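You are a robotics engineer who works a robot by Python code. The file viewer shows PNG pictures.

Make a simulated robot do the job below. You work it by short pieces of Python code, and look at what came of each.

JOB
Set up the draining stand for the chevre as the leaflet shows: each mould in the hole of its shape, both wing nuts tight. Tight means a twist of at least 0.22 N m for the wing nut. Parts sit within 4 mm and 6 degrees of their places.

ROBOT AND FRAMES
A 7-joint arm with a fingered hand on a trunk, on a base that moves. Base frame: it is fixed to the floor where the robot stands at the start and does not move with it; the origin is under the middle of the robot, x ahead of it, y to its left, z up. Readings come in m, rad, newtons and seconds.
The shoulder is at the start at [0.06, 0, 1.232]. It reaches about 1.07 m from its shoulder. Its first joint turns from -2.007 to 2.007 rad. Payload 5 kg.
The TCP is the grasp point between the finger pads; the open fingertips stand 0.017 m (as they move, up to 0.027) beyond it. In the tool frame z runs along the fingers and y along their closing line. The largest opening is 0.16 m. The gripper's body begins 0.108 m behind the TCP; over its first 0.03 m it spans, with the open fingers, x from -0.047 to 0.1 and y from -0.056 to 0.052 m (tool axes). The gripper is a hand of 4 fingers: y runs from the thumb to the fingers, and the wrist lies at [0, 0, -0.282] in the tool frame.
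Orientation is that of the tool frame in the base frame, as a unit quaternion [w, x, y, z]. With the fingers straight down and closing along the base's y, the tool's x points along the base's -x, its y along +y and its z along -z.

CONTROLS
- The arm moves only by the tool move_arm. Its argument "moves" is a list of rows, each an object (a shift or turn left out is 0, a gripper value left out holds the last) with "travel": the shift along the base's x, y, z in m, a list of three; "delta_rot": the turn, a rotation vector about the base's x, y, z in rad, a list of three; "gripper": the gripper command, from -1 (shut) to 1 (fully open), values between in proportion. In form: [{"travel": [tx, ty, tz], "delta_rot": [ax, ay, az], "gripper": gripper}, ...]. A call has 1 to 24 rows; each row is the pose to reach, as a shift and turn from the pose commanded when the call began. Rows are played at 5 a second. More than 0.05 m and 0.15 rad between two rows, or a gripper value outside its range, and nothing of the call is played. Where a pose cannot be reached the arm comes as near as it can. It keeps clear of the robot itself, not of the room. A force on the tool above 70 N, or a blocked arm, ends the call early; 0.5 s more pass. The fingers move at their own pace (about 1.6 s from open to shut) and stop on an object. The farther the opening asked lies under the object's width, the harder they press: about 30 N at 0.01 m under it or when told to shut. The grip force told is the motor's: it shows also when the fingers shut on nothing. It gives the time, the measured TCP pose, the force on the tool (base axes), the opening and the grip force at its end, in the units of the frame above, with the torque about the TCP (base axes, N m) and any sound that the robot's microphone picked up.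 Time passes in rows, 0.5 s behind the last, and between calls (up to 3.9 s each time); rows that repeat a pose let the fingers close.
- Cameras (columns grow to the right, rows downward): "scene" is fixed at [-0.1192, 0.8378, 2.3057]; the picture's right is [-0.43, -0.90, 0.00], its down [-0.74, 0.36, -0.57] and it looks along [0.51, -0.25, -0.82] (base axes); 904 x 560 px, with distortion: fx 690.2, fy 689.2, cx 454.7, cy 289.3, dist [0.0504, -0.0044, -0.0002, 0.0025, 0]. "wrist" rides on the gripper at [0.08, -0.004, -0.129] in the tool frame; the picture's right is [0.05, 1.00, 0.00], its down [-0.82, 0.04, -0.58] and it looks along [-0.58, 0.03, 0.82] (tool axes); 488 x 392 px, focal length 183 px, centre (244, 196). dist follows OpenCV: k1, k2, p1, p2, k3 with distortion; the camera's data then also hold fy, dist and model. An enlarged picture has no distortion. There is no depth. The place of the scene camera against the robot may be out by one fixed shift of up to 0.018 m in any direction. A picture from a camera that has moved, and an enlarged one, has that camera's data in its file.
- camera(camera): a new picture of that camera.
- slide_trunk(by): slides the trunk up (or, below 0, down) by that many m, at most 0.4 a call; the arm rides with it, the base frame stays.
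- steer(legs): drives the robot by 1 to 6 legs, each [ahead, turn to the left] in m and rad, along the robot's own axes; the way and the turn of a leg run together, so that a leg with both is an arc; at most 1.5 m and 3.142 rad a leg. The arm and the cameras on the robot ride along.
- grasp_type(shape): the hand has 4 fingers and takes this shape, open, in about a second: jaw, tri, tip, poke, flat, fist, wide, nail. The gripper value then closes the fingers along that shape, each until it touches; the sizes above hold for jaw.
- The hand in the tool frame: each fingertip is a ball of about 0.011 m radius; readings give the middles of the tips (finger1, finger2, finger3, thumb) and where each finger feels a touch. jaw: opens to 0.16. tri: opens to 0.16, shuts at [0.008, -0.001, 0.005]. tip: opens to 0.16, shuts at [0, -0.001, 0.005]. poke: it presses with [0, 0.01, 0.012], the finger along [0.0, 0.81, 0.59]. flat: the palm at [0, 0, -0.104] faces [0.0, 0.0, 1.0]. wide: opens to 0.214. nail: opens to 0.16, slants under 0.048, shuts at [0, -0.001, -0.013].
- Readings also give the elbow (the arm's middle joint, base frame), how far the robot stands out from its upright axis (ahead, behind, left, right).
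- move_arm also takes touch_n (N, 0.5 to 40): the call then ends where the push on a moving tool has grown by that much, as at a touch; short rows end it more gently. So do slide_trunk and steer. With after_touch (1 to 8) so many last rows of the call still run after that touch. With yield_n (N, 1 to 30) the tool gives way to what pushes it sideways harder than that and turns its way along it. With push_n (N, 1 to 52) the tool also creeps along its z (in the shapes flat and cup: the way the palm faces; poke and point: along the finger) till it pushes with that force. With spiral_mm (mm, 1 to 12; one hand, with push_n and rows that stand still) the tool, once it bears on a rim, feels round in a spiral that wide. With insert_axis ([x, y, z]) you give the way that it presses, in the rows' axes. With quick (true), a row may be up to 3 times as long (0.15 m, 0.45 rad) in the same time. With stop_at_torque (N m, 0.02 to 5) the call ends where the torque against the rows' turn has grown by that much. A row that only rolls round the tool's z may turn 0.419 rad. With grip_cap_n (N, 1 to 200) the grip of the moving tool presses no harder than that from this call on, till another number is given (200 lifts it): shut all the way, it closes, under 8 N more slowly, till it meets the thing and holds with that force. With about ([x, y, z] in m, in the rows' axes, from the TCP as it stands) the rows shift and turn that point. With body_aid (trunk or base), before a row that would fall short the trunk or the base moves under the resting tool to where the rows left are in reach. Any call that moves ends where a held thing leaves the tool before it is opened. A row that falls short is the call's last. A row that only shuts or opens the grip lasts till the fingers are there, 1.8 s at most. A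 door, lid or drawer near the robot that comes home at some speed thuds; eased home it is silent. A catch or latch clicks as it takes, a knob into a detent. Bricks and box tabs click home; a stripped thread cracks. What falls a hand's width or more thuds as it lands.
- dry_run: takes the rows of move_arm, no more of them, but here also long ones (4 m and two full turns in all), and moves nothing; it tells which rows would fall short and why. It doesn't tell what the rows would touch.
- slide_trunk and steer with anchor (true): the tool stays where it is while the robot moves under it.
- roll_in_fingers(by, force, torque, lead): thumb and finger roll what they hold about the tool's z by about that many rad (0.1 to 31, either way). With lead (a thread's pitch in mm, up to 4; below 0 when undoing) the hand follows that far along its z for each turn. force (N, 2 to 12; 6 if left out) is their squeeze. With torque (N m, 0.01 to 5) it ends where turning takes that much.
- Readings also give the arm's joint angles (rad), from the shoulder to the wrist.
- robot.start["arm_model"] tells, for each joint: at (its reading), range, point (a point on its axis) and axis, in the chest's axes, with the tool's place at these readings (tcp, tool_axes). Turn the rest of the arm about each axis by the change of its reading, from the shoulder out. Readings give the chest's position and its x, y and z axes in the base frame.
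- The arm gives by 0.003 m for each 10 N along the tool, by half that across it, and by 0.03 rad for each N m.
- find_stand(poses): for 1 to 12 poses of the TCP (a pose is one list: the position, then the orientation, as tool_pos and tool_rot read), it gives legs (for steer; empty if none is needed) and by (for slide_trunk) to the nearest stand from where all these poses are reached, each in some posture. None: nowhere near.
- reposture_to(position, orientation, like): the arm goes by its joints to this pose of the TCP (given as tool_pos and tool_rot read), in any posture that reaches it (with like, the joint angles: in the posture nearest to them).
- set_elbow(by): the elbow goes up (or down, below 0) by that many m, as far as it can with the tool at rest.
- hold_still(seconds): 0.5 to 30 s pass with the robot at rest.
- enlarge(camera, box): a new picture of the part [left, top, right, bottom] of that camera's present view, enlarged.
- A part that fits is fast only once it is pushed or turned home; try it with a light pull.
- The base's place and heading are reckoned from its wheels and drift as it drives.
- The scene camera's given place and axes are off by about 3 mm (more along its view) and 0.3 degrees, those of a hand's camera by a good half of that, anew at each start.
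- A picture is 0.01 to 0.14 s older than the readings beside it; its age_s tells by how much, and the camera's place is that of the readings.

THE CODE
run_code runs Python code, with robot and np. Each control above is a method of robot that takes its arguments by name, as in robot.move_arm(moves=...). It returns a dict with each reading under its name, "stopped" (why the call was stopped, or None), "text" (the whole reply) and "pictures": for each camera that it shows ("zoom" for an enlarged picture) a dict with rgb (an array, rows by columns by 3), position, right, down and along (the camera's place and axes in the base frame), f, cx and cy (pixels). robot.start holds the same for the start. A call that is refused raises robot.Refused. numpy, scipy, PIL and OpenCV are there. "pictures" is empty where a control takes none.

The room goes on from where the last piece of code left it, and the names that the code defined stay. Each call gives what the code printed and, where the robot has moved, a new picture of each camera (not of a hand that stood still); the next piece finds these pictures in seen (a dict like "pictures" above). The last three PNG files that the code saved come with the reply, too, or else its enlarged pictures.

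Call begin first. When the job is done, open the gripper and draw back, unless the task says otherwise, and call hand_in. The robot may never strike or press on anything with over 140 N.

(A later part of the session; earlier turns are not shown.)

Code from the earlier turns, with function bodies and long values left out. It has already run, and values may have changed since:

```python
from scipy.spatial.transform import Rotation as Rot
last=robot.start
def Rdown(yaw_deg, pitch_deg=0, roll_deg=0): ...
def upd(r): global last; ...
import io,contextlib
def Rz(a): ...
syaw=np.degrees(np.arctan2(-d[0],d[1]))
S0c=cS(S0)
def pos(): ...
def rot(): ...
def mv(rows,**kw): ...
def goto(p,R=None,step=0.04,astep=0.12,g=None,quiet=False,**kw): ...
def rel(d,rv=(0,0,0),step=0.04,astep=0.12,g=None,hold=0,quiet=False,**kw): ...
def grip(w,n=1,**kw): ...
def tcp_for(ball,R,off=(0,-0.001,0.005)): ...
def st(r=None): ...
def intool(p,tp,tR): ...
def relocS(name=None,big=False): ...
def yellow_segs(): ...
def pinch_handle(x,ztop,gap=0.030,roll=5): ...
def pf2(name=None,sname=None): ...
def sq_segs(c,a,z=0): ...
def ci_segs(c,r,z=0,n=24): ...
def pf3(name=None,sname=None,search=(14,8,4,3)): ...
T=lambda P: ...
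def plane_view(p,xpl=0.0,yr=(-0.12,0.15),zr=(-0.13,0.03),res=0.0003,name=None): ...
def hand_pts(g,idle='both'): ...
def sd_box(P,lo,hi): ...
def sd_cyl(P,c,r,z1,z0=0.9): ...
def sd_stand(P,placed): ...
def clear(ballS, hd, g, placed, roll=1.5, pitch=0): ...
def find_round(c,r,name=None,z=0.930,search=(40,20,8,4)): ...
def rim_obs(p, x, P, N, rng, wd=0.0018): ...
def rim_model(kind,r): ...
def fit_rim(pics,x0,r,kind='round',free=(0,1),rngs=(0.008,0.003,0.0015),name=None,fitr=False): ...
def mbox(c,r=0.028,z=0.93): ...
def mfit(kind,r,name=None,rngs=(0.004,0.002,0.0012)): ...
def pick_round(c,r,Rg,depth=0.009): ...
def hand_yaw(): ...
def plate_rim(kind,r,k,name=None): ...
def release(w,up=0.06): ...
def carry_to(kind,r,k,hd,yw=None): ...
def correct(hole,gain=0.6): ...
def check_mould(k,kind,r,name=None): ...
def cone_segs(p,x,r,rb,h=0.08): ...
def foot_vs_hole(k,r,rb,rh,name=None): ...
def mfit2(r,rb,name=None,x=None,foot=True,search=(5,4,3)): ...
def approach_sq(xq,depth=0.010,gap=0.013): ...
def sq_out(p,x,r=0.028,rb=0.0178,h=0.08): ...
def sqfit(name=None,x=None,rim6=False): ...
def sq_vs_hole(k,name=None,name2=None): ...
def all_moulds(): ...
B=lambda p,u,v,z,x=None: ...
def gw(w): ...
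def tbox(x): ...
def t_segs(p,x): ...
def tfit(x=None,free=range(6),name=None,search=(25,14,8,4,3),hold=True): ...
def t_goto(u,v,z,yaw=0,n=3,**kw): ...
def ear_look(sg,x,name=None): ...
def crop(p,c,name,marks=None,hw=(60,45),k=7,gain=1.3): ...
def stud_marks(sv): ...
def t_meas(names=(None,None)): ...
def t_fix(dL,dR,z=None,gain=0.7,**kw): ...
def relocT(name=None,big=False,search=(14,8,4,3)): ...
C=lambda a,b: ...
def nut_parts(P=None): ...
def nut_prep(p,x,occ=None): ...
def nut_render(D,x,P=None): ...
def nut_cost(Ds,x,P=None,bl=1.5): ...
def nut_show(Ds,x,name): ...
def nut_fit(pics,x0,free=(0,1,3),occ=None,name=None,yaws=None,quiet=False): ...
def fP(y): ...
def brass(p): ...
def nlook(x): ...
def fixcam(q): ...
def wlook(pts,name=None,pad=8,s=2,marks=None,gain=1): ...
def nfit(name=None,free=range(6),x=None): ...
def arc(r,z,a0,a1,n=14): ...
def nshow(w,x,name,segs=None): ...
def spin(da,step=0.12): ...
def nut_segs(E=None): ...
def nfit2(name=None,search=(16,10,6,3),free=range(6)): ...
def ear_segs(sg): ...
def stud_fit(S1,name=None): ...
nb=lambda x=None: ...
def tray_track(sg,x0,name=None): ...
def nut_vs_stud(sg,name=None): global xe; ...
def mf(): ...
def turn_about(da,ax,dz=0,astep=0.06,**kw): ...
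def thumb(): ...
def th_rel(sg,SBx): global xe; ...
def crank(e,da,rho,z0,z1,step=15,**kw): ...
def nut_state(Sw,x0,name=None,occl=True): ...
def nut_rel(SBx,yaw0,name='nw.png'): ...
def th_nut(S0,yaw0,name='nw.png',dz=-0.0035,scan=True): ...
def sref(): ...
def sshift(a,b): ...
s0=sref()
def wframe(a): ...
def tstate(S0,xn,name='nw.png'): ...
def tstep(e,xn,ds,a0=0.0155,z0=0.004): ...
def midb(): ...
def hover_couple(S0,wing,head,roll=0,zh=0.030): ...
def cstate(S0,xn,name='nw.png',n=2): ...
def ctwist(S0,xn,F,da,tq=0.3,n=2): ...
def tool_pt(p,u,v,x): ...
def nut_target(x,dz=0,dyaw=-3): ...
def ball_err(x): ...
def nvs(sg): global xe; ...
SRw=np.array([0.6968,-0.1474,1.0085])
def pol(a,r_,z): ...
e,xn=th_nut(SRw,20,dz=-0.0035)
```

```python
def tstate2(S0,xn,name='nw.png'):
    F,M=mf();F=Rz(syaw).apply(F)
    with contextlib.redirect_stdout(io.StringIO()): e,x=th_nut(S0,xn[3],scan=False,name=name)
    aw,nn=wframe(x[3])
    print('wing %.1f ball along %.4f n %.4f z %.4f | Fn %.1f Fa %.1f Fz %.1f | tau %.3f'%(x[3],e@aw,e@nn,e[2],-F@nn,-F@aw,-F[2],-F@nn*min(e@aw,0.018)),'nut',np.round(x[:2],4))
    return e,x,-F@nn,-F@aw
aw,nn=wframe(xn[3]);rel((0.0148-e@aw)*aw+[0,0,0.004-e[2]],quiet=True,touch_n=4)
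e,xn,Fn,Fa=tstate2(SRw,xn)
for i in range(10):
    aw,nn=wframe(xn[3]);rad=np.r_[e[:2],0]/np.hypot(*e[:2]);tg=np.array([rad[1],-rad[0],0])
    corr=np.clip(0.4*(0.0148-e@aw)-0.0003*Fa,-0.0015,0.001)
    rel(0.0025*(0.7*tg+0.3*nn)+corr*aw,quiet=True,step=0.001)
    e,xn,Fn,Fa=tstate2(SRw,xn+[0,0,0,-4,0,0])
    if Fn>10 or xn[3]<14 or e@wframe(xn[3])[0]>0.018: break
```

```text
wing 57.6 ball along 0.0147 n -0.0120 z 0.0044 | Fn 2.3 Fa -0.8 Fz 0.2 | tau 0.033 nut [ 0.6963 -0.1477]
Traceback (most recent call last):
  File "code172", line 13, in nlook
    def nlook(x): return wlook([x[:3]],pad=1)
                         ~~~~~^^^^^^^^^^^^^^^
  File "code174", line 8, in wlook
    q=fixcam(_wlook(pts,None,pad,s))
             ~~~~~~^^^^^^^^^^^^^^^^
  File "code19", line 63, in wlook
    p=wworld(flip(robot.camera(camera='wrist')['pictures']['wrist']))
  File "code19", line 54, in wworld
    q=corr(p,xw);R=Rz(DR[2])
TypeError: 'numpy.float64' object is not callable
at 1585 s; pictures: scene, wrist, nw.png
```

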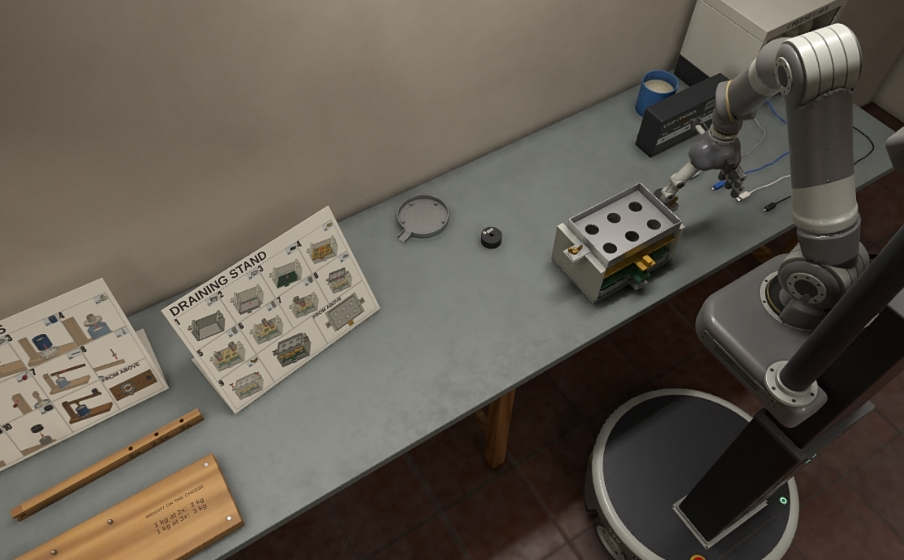

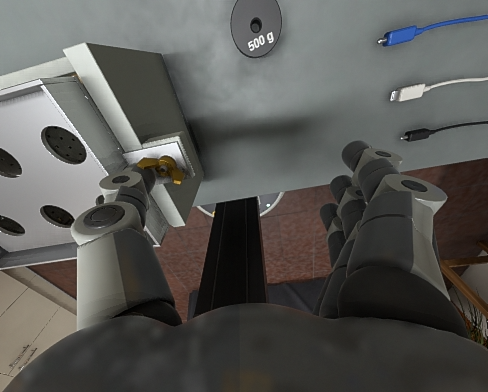

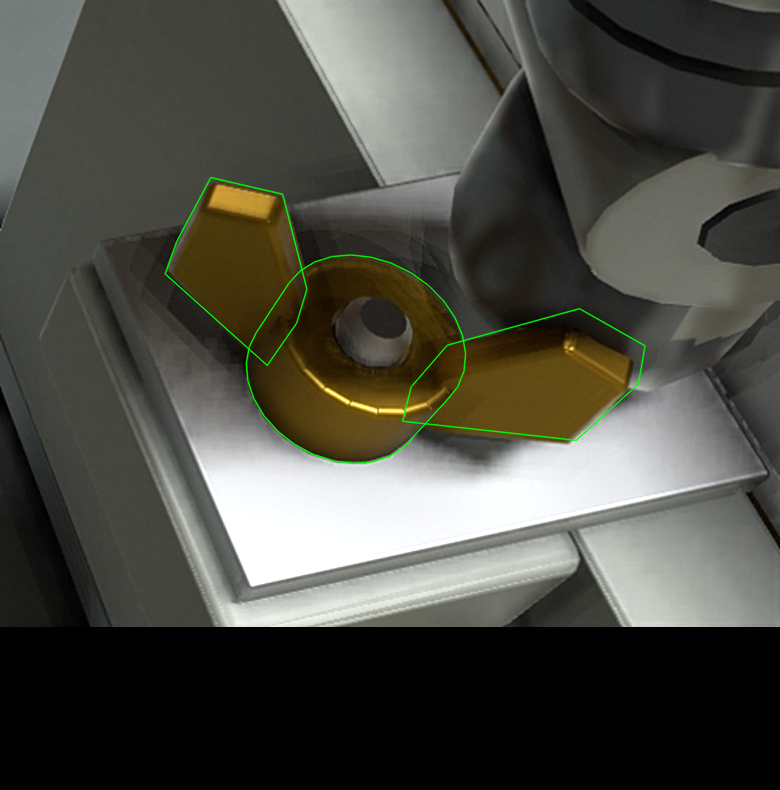

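```python
import linecache,re
for k in list(linecache.cache):
    if k.startswith('code'):
        try: L=linecache.getlines(k)
        except: continue
        for i,l in enumerate(L):
            if l.startswith('def corr('):
                j=i+1
                while j<len(L) and L[j].startswith((' ','\t')): j+=1
                print(k,''.join(L[i:j]));src_corr=''.join(L[i:j])
```

```text
code13 def corr(p,x):
    # x: 3 shift (camera axes), 3 rotation (camera axes)
    M=np.stack([p['right'],p['down'],p['along']],1)
    q=dict(p);q['position']=p['position']+M@x[:3]
    M2=M@Rot.from_rotvec(x[3:6]).as_matrix()
    q['right'],q['down'],q['along']=M2.T
    return q
at 1585 s; pictures: none, as the robot has not moved
```

```python
exec(src_corr)
e,xn,Fn,Fa=tstate2(SRw,xn)
for i in range(10):
    aw,nn=wframe(xn[3]);rad=np.r_[e[:2],0]/np.hypot(*e[:2]);tg=np.array([rad[1],-rad[0],0])
    c_al=np.clip(0.4*(0.0148-e@aw)-0.0003*Fa,-0.0015,0.001)
    rel(0.0025*(0.7*tg+0.3*nn)+c_al*aw,quiet=True,step=0.001)
    e,xn,Fn,Fa=tstate2(SRw,xn+[0,0,0,-4,0,0])
    if Fn>10 or xn[3]<14 or e@wframe(xn[3])[0]>0.018: break
```

```text
wing 57.6 ball along 0.0149 n -0.0112 z 0.0056 | Fn 3.2 Fa -1.0 Fz -0.1 | tau 0.048 nut [ 0.6964 -0.1471]
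wing 56.8 ball along 0.0158 n -0.0107 z 0.0069 | Fn 6.2 Fa 1.2 Fz 0.2 | tau 0.097 nut [ 0.6969 -0.1468]
wing 56.4 ball along 0.0151 n -0.0105 z 0.0060 | Fn 8.4 Fa 1.7 Fz 2.1 | tau 0.127 nut [ 0.6969 -0.1478]
wing 52.5 ball along 0.0146 n -0.0111 z 0.0042 | Fn 9.3 Fa 2.9 Fz 0.4 | tau 0.136 nut [ 0.6986 -0.1483]
wing 46.3 ball along 0.0140 n -0.0116 z 0.0045 | Fn 10.8 Fa 2.8 Fz 1.8 | tau 0.152 nut [ 0.6987 -0.1488]
at 1592 s; pictures: scene, wrist, nw.png
```

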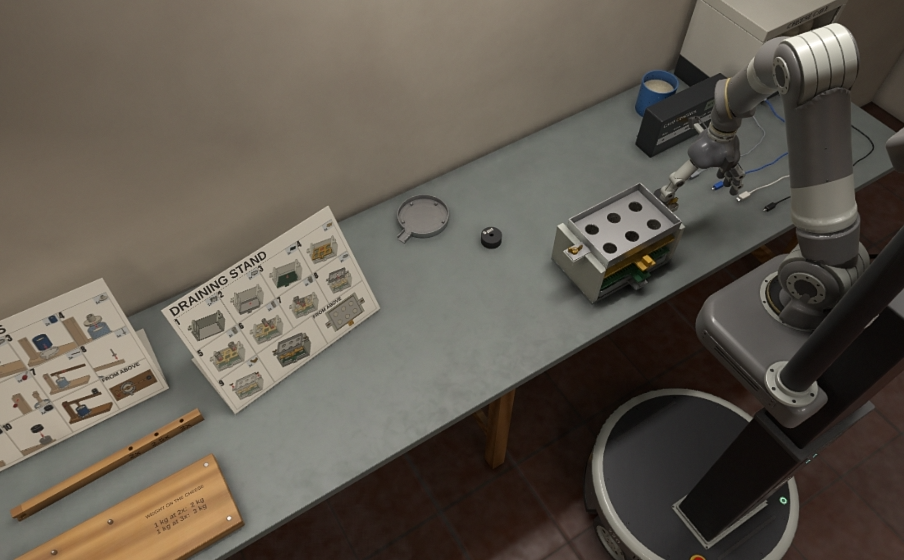

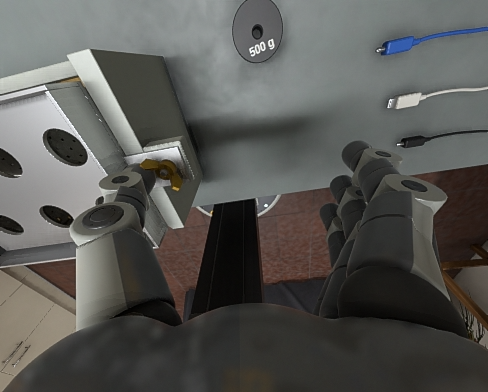

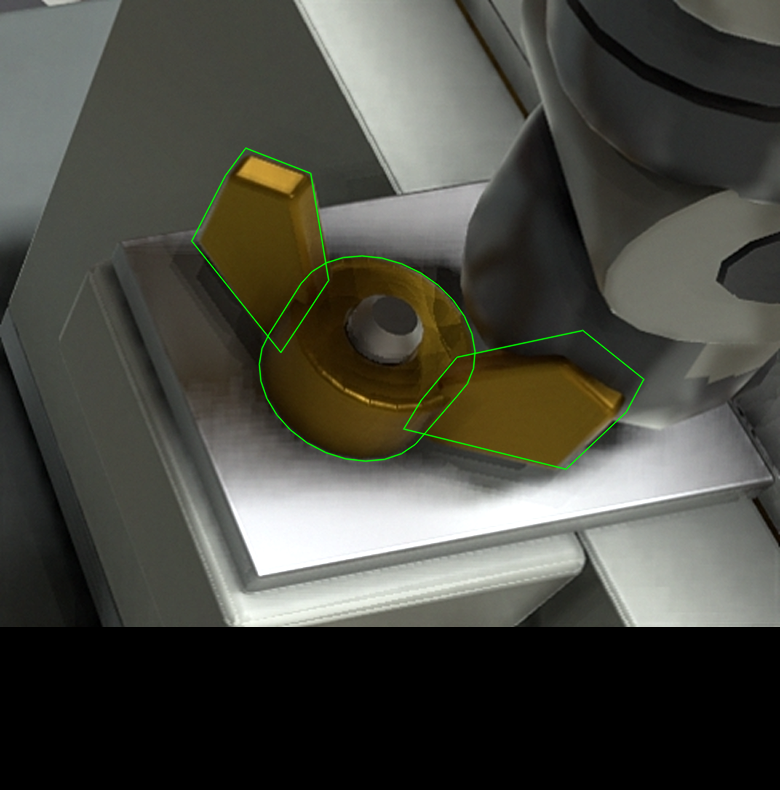

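```python
F,M=mf();F=Rz(syaw).apply(F);d=F/np.linalg.norm(F);d[2]=0
rel(0.007*d,step=0.002);F,M=mf();print(F)
for k in range(3):
    if np.linalg.norm(F)<1.2: break
    d=Rz(syaw).apply(F)/np.linalg.norm(F);d[2]=0;rel(0.003*d,step=0.002);F,M=mf();print(F)
e,xn=th_nut(SRw,xn[3],scan=False)
rel([0,0,0.03],step=0.004,touch_n=4);rel([0,0,0.06])
print(sshift(s0,sref()))
r=upd(robot.grasp_type(shape='tip'));grip(0.018,n=2);print(last['fingertips'])
```

```text
t 1593.7 pos [ 0.6859 -0.214   1.019 ] S [-0.0245 -0.212 ] ypr [171.5  -0.   -0.1] Fs [-2.5  2.6 -2.4] Ms [-0.14  0.05  0.23] gap 0.1498 gf 0.1  {'touch': [None, None, None, [0.0091, -0.0798, 0.0021]]}
[-1.9644  1.8611 -0.96  ]
t 1595.0 pos [ 0.6845 -0.2145  1.0188] S [-0.0259 -0.2124] ypr [171.1  -0.   -0.2] Fs [-0.5  0.5  0.8] Ms [-0.02 -0.01  0.  ] gap 0.1506 gf 0.0  {'touch': [None, None, None, [0.0105, -0.0798, 0.0036]]}
[-0.0975  0.5644 -0.22  ]
nut [ 0.6977 -0.1476  1.005  46.8765  0.      0.    ] cost/area 0.069
thumb r 0.0194 ang 88.7 z 0.0063 wing 46.87652385656123
t 1597.5 pos [ 0.6842 -0.2155  1.0487] S [-0.0263 -0.2133] ypr [171.1  -0.   -0.1] Fs [-0.  -0.1  0.2] Ms [ 0.01 -0.01 -0.03] gap 0.1499 gf 0.1  
t 1598.4 pos [ 0.6838 -0.216   1.1085] S [-0.0268 -0.2138] ypr [171.    0.1  -0.1] Fs [ 0.8  0.1 -0.7] Ms [-0.01  0.06  0.02] gap 0.1499 gf 0.1  
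Traceback (most recent call last):
  File "code239", line 8, in <module>
    print(sshift(s0,sref()))
                    ~~~~^^
  File "code199", line 3, in sref
    return slook([frS([-0.085,-0.12,0.86]),frS([-0.085,0.0,0.86]),frS([0.0,-0.16,1.0]),frS([-0.07,0.0,1.02])],pad=3)
  File "code19", line 75, in slook
    q=cS(zoom([np.ceil(c[0]-w/2),np.ceil(c[1]-h/2),c[0]+w/2,c[1]+h/2]))
  File "code15", line 1, in cS
    def cS(p): return corr(p,xs)
                      ~~~~^^^^^^
ValueError: matmul: Input operand 1 has a mismatch in its core dimension 0, with gufunc signature (n?,k),(k,m?)->(n?,m?) (size 2 is different from 3)
at 1598 s; pictures: scene, wrist, nw.png
```

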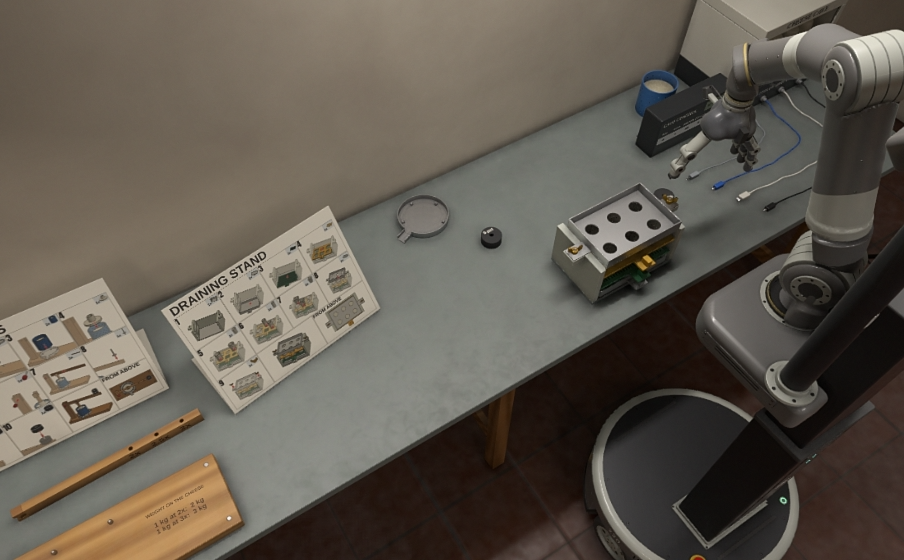

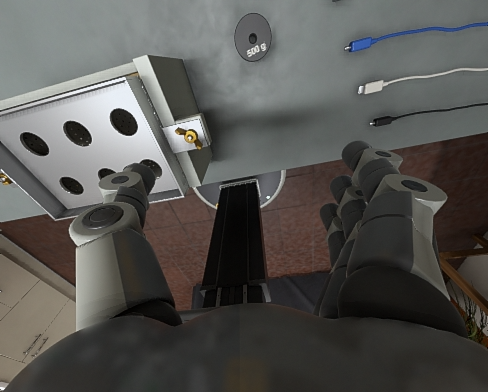

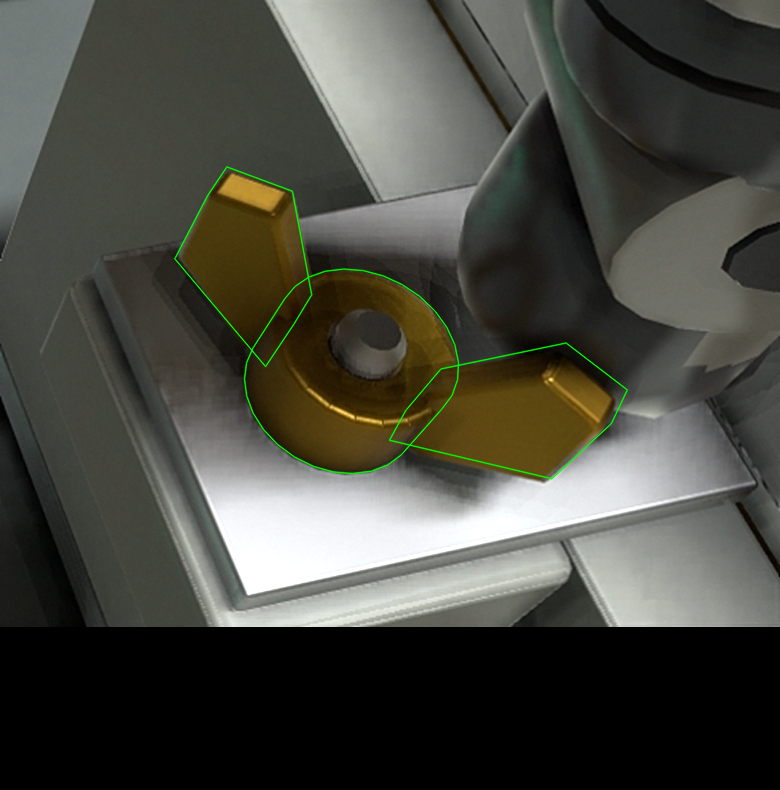

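```python
raw=robot.camera(camera='scene')['pictures']['scene']
Mr=np.stack([raw['right'],raw['down'],raw['along']],1);Mc=np.stack([S0c['right'],S0c['down'],S0c['along']],1)
xs=np.r_[np.linalg.solve(Mr,S0c['position']-np.array(raw['position'])),Rot.from_matrix(np.linalg.solve(Mr,Mc)).as_rotvec()];print(xs)
s1=sref();print(s1['position']-s0['position'],s1['along']-s0['along'],sshift(s0,s1))
r=upd(robot.grasp_type(shape='tip'));grip(0.018,n=2);print(last['fingertips'],last['joint angles'])
```

```text
[ 0.0029  0.0019  0.0054  0.0004 -0.002   0.0041]
[0. 0. 0.] [0. 0. 0.] [(1.2, 0.8), (0.0, 0.0), None]
t 1602.7 pos [ 0.6839 -0.2161  1.1083] S [-0.0267 -0.2139] ypr [171.1  -0.   -0.1] Fs [-0.  0. -0.] Ms [ 0.03  0.01 -0.02] gap 0.0191 gf 0.0  
[[0.0295, 0.1244, -0.0151], [0.0001, 0.0188, 0.0054], [-0.0297, 0.124, -0.0142], [0.0002, -0.0223, 0.0037]] [-0.377, 0.218, -0.815, 2.152, -0.049, 0.993, 1.009]
at 1603 s; pictures: scene, wrist, 2183_zoom.png
```

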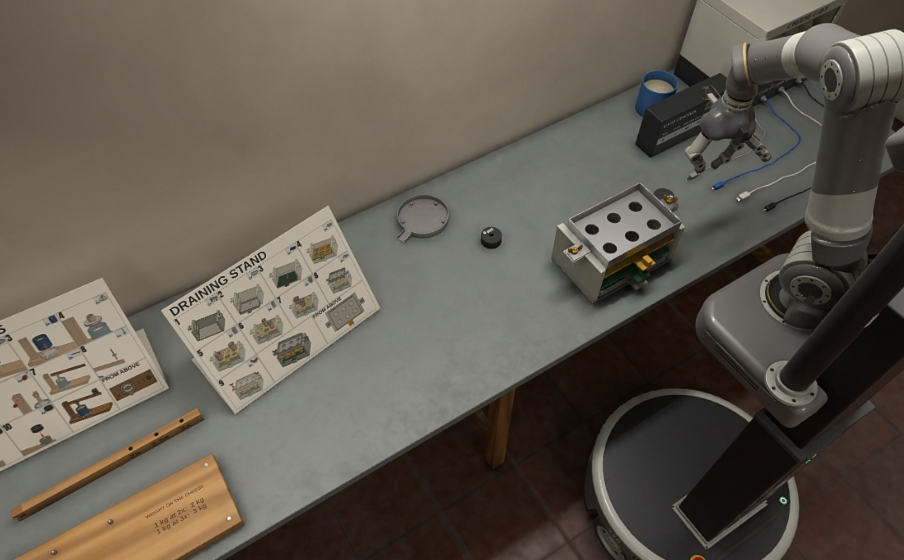

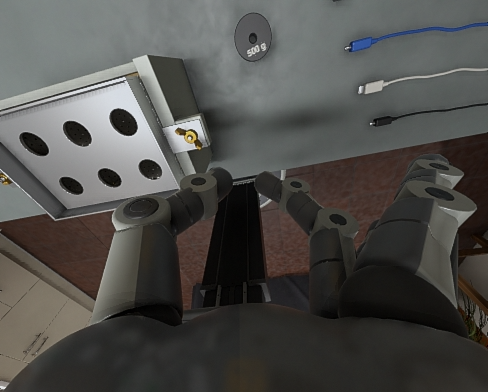

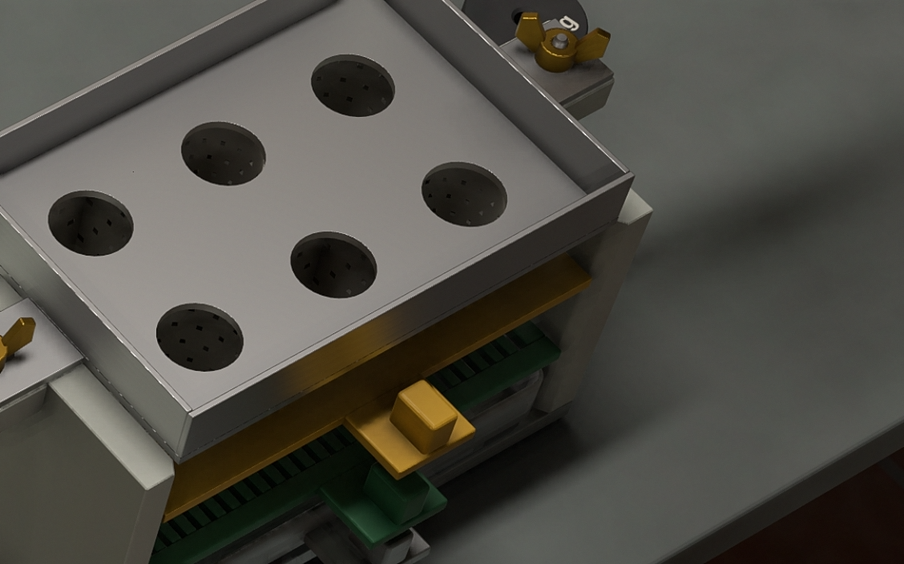

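```python
grip(0.014,n=2)
goto(np.r_[SRw[:2],1.10],None);spin(198);print(hand_yaw(),last['joint angles'])
R_=Rdown(9,0,14)
goto(tcp_for(np.r_[SRw[:2],SRw[2]+0.035],R_,(0,-0.00145,0.0049)),R_,step=0.015)
xn=nut_fit([nlook(SRw)],np.r_[SRw[:2],1.005,47,0,0],free=(0,1,3),name='nw.png');d=midb()-xn[:3];print('mid - hub top',d)
```

```text
t 1603.8 pos [ 0.6839 -0.216   1.1083] S [-0.0267 -0.2138] ypr [171.1  -0.   -0.1] Fs [ 0.  -0.   0.4] Ms [ 0.01 -0.02  0.01] gap 0.0141 gf 0.0  
t 1604.7 pos [ 0.6979 -0.148   1.1013] S [-0.0053 -0.1478] ypr [171.   0.   0.] Fs [ 0.4  0.3 -0.5] Ms [ 0.01  0.03 -0.01] gap 0.014 gf 0.0  
9.157441527606133 [-0.014, 0.171, -0.229, 2.162, -0.199, 0.941, -2.108]
t 1612.5 pos [ 0.6977 -0.1473  1.0486] S [-0.0054 -0.1471] ypr [ 9.2 -0.1 13.9] Fs [-0.3 -0.2 -0.2] Ms [ 0.01 -0.   -0.02] gap 0.014 gf 0.1  
nut [ 0.7002 -0.1459  1.005  44.1291  0.      0.    ] cost/area 0.104
mid - hub top [-0.0023 -0.0016  0.0387]
at 1613 s; pictures: scene, wrist, nw.png
```

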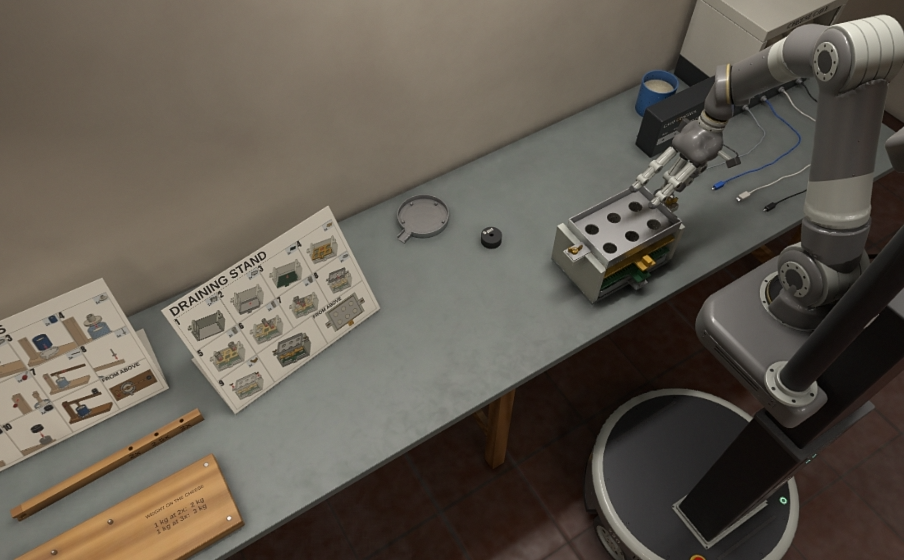

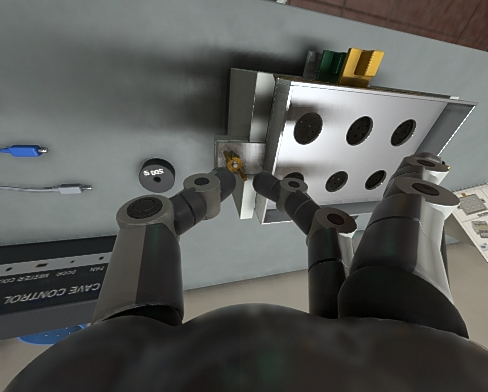

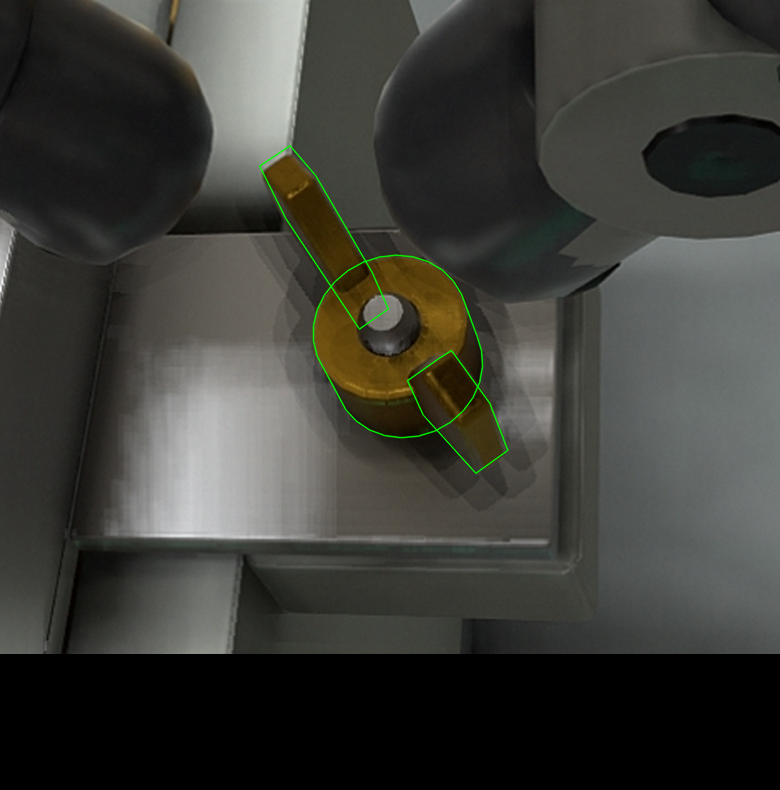

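```python
rel([-d[0]*0.7,-d[1]*0.7,-0.016],step=0.003,touch_n=3)
def occ2():
    t=np.array(last['fingertips']);B=[pos()+rot().apply(t[i]) for i in(1,3)];out=rot().apply([0,1,0])
    return [np.r_[B[0]+k*(out*0.007+[0,0,0.007]),0.0115] for k in range(4)]+[np.r_[B[1]+k*(-out*0.007+[0,0,0.007]),0.013] for k in range(4)]
xn=nut_fit([nlook(SRw)],xn,free=(0,1,3),occ=occ2());d=midb()-xn[:3];print(d)
rel([-d[0]*0.6,-d[1]*0.6,0.0078-d[2]],step=0.002,touch_n=3)
xn,tau,F=cstate(SRw,xn)
```

```text
t 1614.1 pos [ 0.6994 -0.1457  1.032 ] S [-0.0035 -0.1457] ypr [ 9.2  0.  14. ] Fs [-0.5 -0.6  0.3] Ms [-0.03  0.    0.02] gap 0.014 gf 0.0  
nut [ 0.6994 -0.1473  1.005  43.819   0.      0.    ] cost/area 0.124
[0.0002 0.0013 0.0221]
t 1616.0 pos [ 0.7002 -0.1463  1.0185] S [-0.0028 -0.1464] ypr [ 9.2 -0.1 13.9] Fs [ 0.1 -1.   1.7] Ms [-0.04  0.01 -0.01] gap 0.014 gf 0.2  {'touch': [None, None, None, [0.0015, -0.0123, 0.0122]]}
hand 9.2 wing 44.1 tau -0.001 F [ 0.6 -0.5  1.5] balls [ 0.0118 -0.0148  0.0119] [-0.0088  0.0149  0.0043] gap 0.0132 idle [ 0.0296  0.1223 -0.0113] touch  [-, -, -, [0.0029, -0.0122, 0.0121]]
at 1617 s; pictures: scene, wrist, nw.png
```

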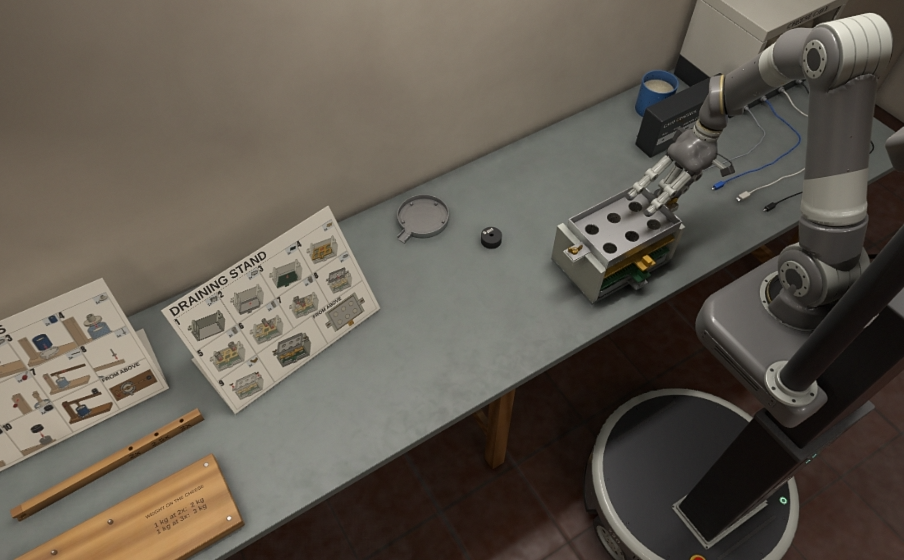

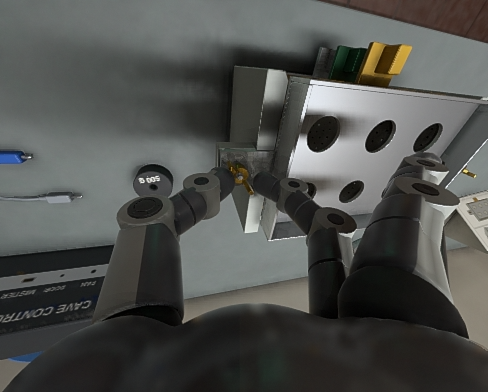

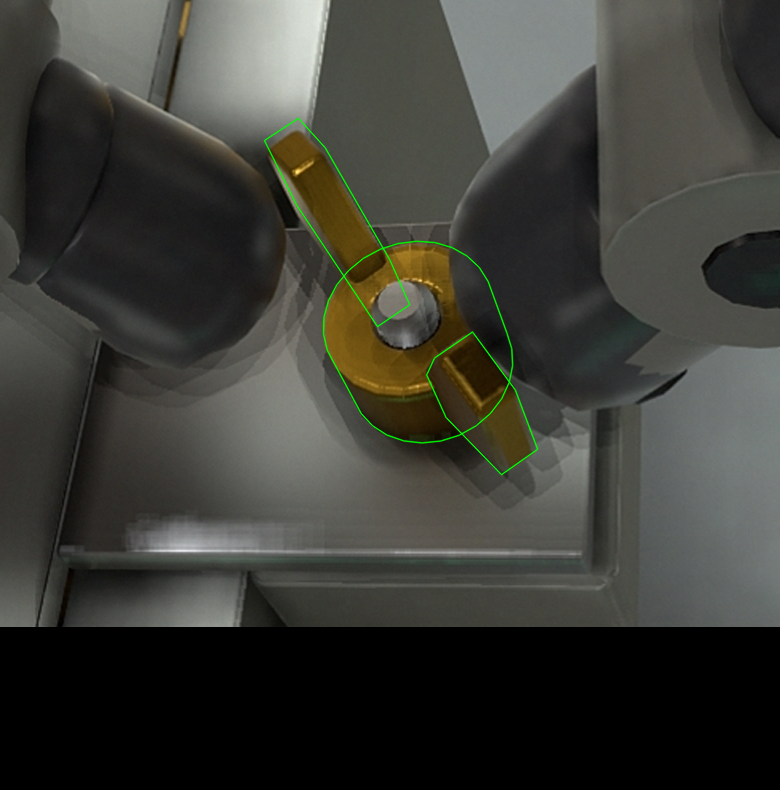

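```python
rel(Rz(hand_yaw()).apply([0,-0.0013,-0.0008]),quiet=True,touch_n=4)
xn,tau,F=cstate(SRw,xn,n=1)
for i in range(3):
    r_=turn_about(-14,midb(),astep=0.04,stop_at_torque=0.3) if i==0 else None
    xn,tau,F=ctwist(SRw,xn+[0,0,0,(6 if i==0 else 0),0,0],F,-7 if i==0 else -11,tq=float(np.clip(0.5-abs(tau),0.15,0.4)))
    if abs(tau)>0.36 or np.linalg.norm(F)>8: break
```

```text
hand 9.2 wing 45.0 tau 0.020 F [ 0.2 -0.4  0.6] balls [ 0.0102 -0.0142  0.0125] [-0.0117  0.0149  0.0054] gap 0.0142 idle [ 0.0296  0.1223 -0.0113] touch  [-, -, -, [0.0019, -0.011, 0.0116]]
   at end: Mz 0.20 hand -11.7 wing 44.0 tau 0.228 F [ 1.9 -1.3  0.9] balls [ 0.0155 -0.0107  0.0106] [-0.0163  0.0109  0.0037] gap 0.0135 idle [ 0.0296  0.1223 -0.0113] touch  [-, [-0.0069, 0.0133, 0.0059], -, [0.0078, -0.0192, 0.0118]]
   at end: Mz 0.42 hand -22.1 wing 33.2 tau 0.447 F [-1.4 -3.8  2.7] balls [ 0.0143 -0.0102  0.0108] [-0.0188  0.0124  0.0037] gap 0.0147 idle [ 0.0296  0.1223 -0.0113] touch  [-, [-0.006, 0.0145, 0.006], -, [0.0076, -0.0245, 0.0198]]
at 1625 s; pictures: scene, wrist, nw.png
```

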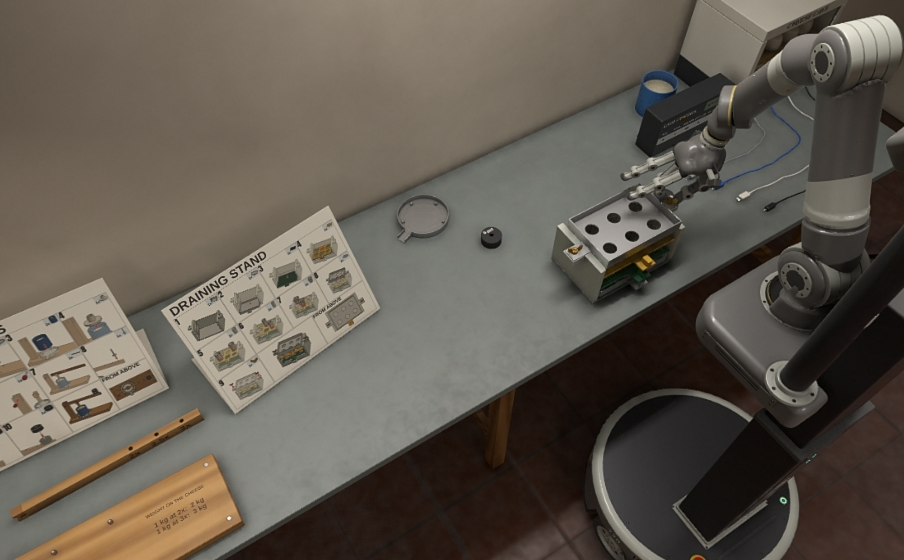

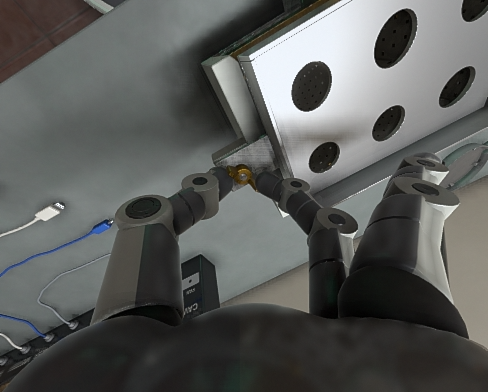

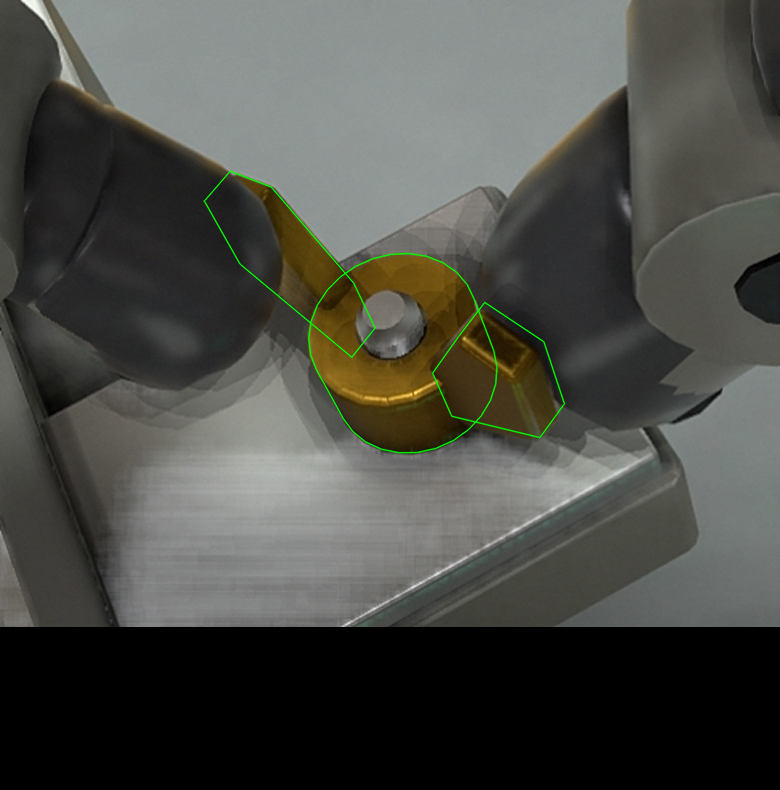

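```python
turn_about(7,midb(),astep=0.04);xn,tau,F=cstate(SRw,xn,n=1)
def reroll(da,dz=0):
    ax=Rz(hand_yaw()).apply([1,0,0]);a=midb()-pos();n=max(2,int(abs(da)/2))
    r=mv([{'travel':[0,0,dz*i/n],'delta_rot':ax*np.radians(da)*i/n} for i in range(1,n+1)],about=a,touch_n=5);st()
reroll(-5,0.0007)
xn,tau,F=cstate(SRw,xn,n=1)
```

```text
hand -15.7 wing 34.1 tau 0.209 F [-3.3 -7.   0.2] balls [ 0.0111 -0.0097  0.008 ] [-0.0156  0.0124  0.0022] gap 0.0139 idle [ 0.0296  0.1223 -0.0113] touch  [-, [-0.0061, 0.0111, 0.005], -, [0.0082, -0.0232, 0.0188]]
t 1628.1 pos [ 0.6981 -0.1485  1.0156] S [-0.0051 -0.1483] ypr [-15.9  -0.1   8.9] Fs [-1.5 -2.9 -0.2] Ms [ 0.   -0.05  0.16] gap 0.0122 gf 0.1  {'touch': [None, [-0.0055, 0.0106, 0.0048], None, [0.0052, -0.0093, 0.0057]]}
hand -16.1 wing 31.7 tau 0.141 F [-0.7 -4.3 -1. ] balls [ 0.0111 -0.01    0.0072] [-0.0115  0.012   0.0053] gap 0.0121 idle [ 0.0296  0.1223 -0.0113] touch  [-, [-0.0051, 0.0104, 0.0052], -, [0.0064, -0.0095, 0.0048]]
at 1629 s; pictures: scene, wrist, nw.png
```

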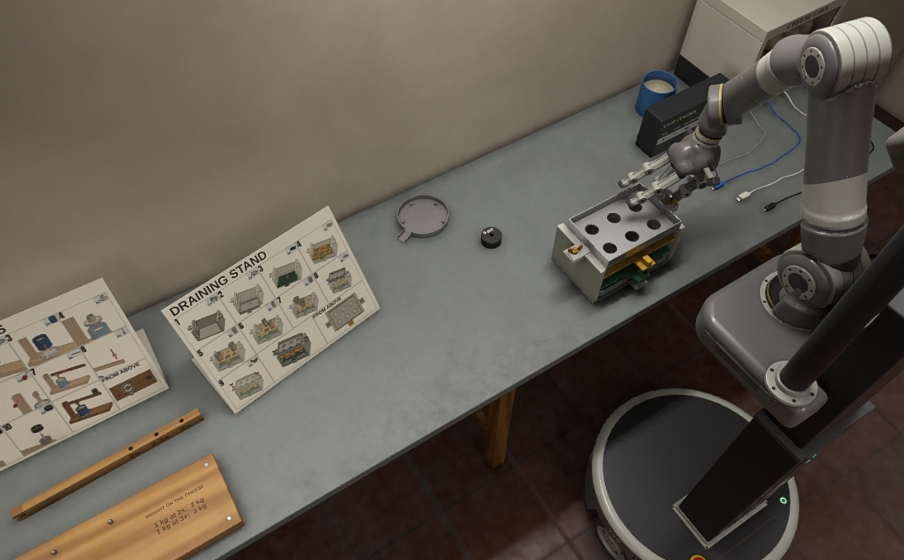

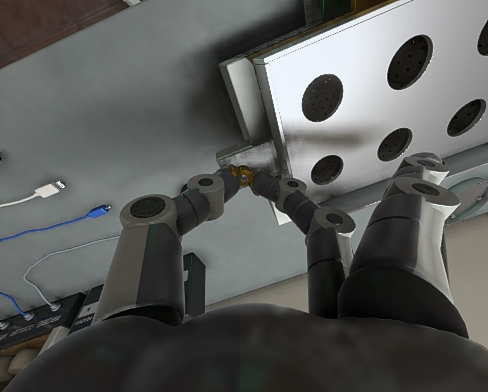

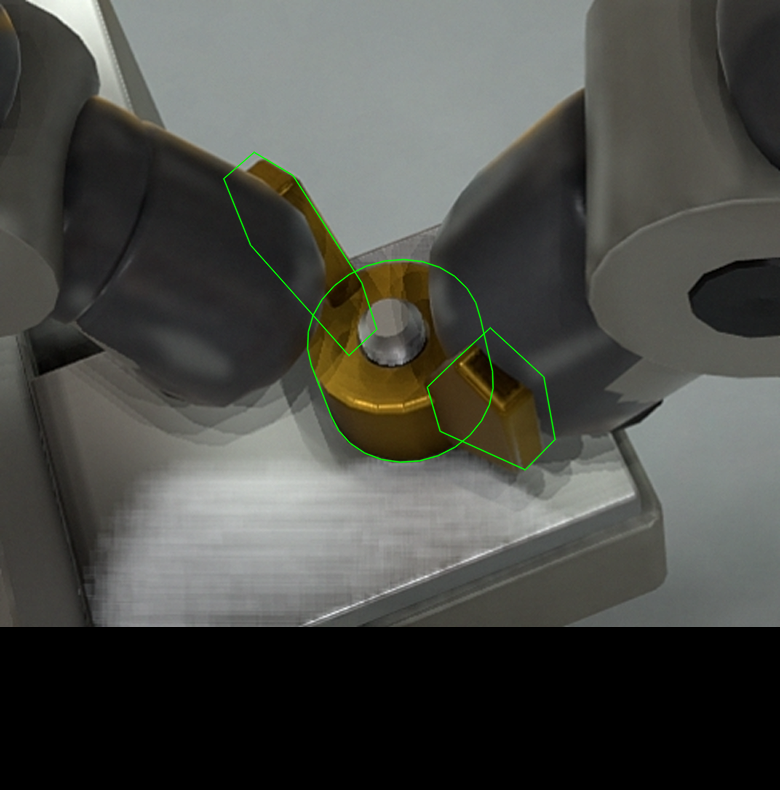

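```python
rel([0,-0.0005,0.0015],quiet=True)
xn,tau,F=cstate(SRw,xn,n=1)
for i in range(3):
    xn,tau,F=ctwist(SRw,xn,F,-11,tq=float(np.clip(0.52-abs(tau),0.15,0.4)))
    if abs(tau)>0.38 or np.linalg.norm(F)>8 or last['touch'][3] is None or last['touch'][3][2]>0.012: break
```

```text
hand -15.8 wing 31.7 tau 0.049 F [-2.5 -0.7 -3.6] balls [ 0.0117 -0.0107  0.01  ] [-0.0133  0.0116  0.0084] gap 0.0134 idle [ 0.0296  0.1223 -0.0113] touch  [-, [-0.0071, 0.0092, 0.0051], -, [0.008, -0.0097, 0.005]]
   at end: Mz 0.16 hand -26.7 wing 27.7 tau 0.145 F [-0.1 -0.5 -0. ] balls [ 0.0157 -0.011   0.0112] [-0.0151  0.0106  0.0071] gap 0.0145 idle [ 0.0296  0.1223 -0.0113] touch  [-, [-0.0067, 0.0113, 0.0062], -, [0.0083, -0.0136, 0.0049]]
   at end: Mz 0.17 hand -37.4 wing 17.7 tau 0.217 F [ 3.7 -2.2  0.2] balls [ 0.0148 -0.0112  0.0111] [-0.0161  0.0102  0.0079] gap 0.0134 idle [ 0.0296  0.1223 -0.0113] touch  [-, [-0.0065, 0.0125, 0.0055], -, [0.008, -0.0139, 0.0053]]
   at end: Mz 0.20 hand -48.3 wing 7.3 tau 0.235 F [0.9 1.7 0.2] balls [ 0.0146 -0.011   0.0118] [-0.0157  0.0104  0.0076] gap 0.0151 idle [ 0.0296  0.1223 -0.0113] touch  [-, [-0.0056, 0.013, 0.0059], -, [0.0076, -0.0142, 0.0048]]
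at 1638 s; pictures: scene, wrist, nw.png
```

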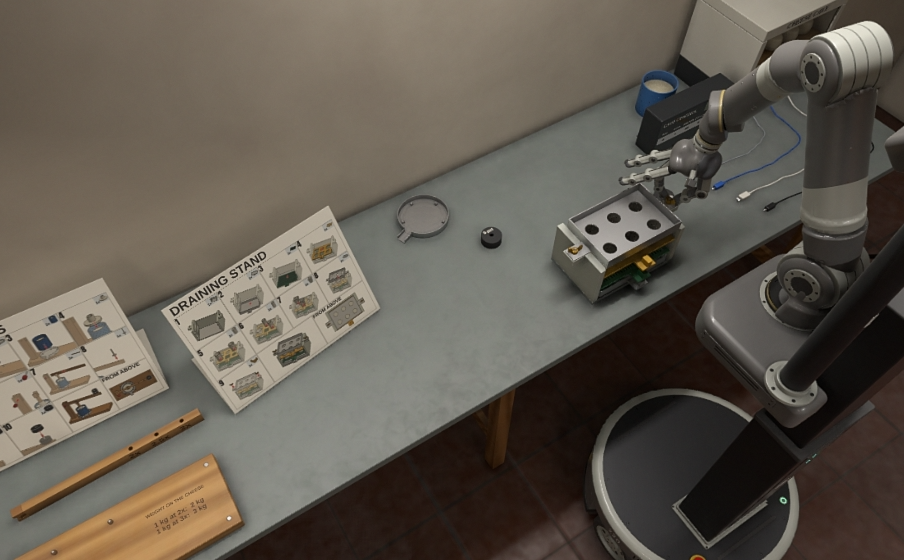

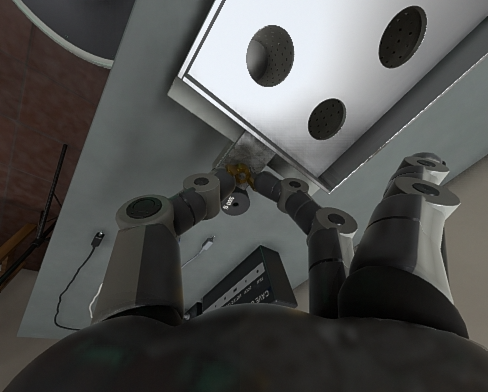

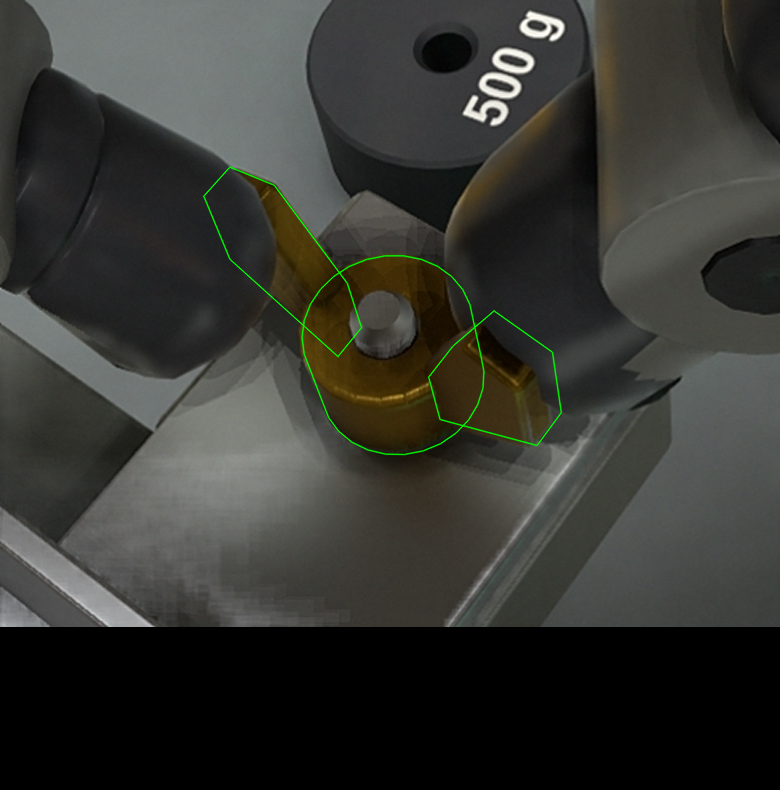

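```python
turn_about(5,midb(),astep=0.04)
reroll(-5,-0.0014)
xn,tau,F=cstate(SRw,xn,n=1)
for i in range(5):
    xn,tau,F=ctwist(SRw,xn+[0,0,0,(4 if i==0 else 0),0,0],F,-13 if i==0 else -11,tq=float(np.clip(0.54-abs(tau),0.15,0.5)))
    if abs(tau)>0.36 or np.linalg.norm(F)>8 or last['touch'][3] is None or last['touch'][3][2]>0.012: break
```

```text
t 1639.5 pos [ 0.7006 -0.1475  1.0188] S [-0.0025 -0.1476] ypr [-44.   -0.2   4.3] Fs [0.3 1.5 1.5] Ms [ 0.03 -0.03  0.13] gap 0.0152 gf 0.0  {'touch': [None, [-0.0062, 0.0112, 0.0046], None, [0.008, -0.0133, 0.003]]}
hand -43.8 wing 6.9 tau 0.041 F [0.2 2.2 2.1] balls [ 0.0141 -0.0101  0.0089] [-0.0143  0.0126  0.0081] gap 0.0135 idle [ 0.0296  0.1223 -0.0113] touch  [-, [-0.0056, 0.0108, 0.0063], -, [0.0091, -0.0125, 0.0034]]
   at end: Mz 0.26 hand -56.5 wing -0.5 tau 0.241 F [-1.4  1.2  0.3] balls [ 0.0161 -0.0099  0.0086] [-0.0147  0.0111  0.0079] gap 0.0145 idle [ 0.0296  0.1223 -0.0113] touch  [-, [-0.006, 0.0136, 0.0062], -, [0.0077, -0.0137, 0.0057]]
   at end: Mz 0.25 hand -67.2 wing -10.6 tau 0.277 F [-1.2 -2.2  0.1] balls [ 0.0163 -0.0098  0.0085] [-0.0154  0.0108  0.0078] gap 0.0147 idle [ 0.0296  0.1223 -0.0113] touch  [-, [-0.0075, 0.0124, 0.0058], -, [0.0082, -0.0149, 0.005]]
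   at end: Mz 0.34 hand -78.4 wing -21.2 tau 0.314 F [-0.9 -0.6  3.2] balls [ 0.0162 -0.0093  0.0079] [-0.0157  0.011   0.0071] gap 0.0144 idle [ 0.0296  0.1223 -0.0113] touch  [-, [-0.0059, 0.0134, 0.0058], -, [0.0079, -0.0136, 0.0058]]
   at end: Mz 0.37 hand -89.5 wing -32.1 tau 0.394 F [-2.5  0.3  2.9] balls [ 0.0166 -0.0096  0.0084] [-0.015   0.0109  0.0079] gap 0.0141 idle [ 0.0296  0.1223 -0.0113] touch  [-, [-0.0061, 0.0132, 0.0064], -, [0.0079, -0.0151, 0.0053]]
at 1651 s; pictures: scene, wrist, nw.png
```

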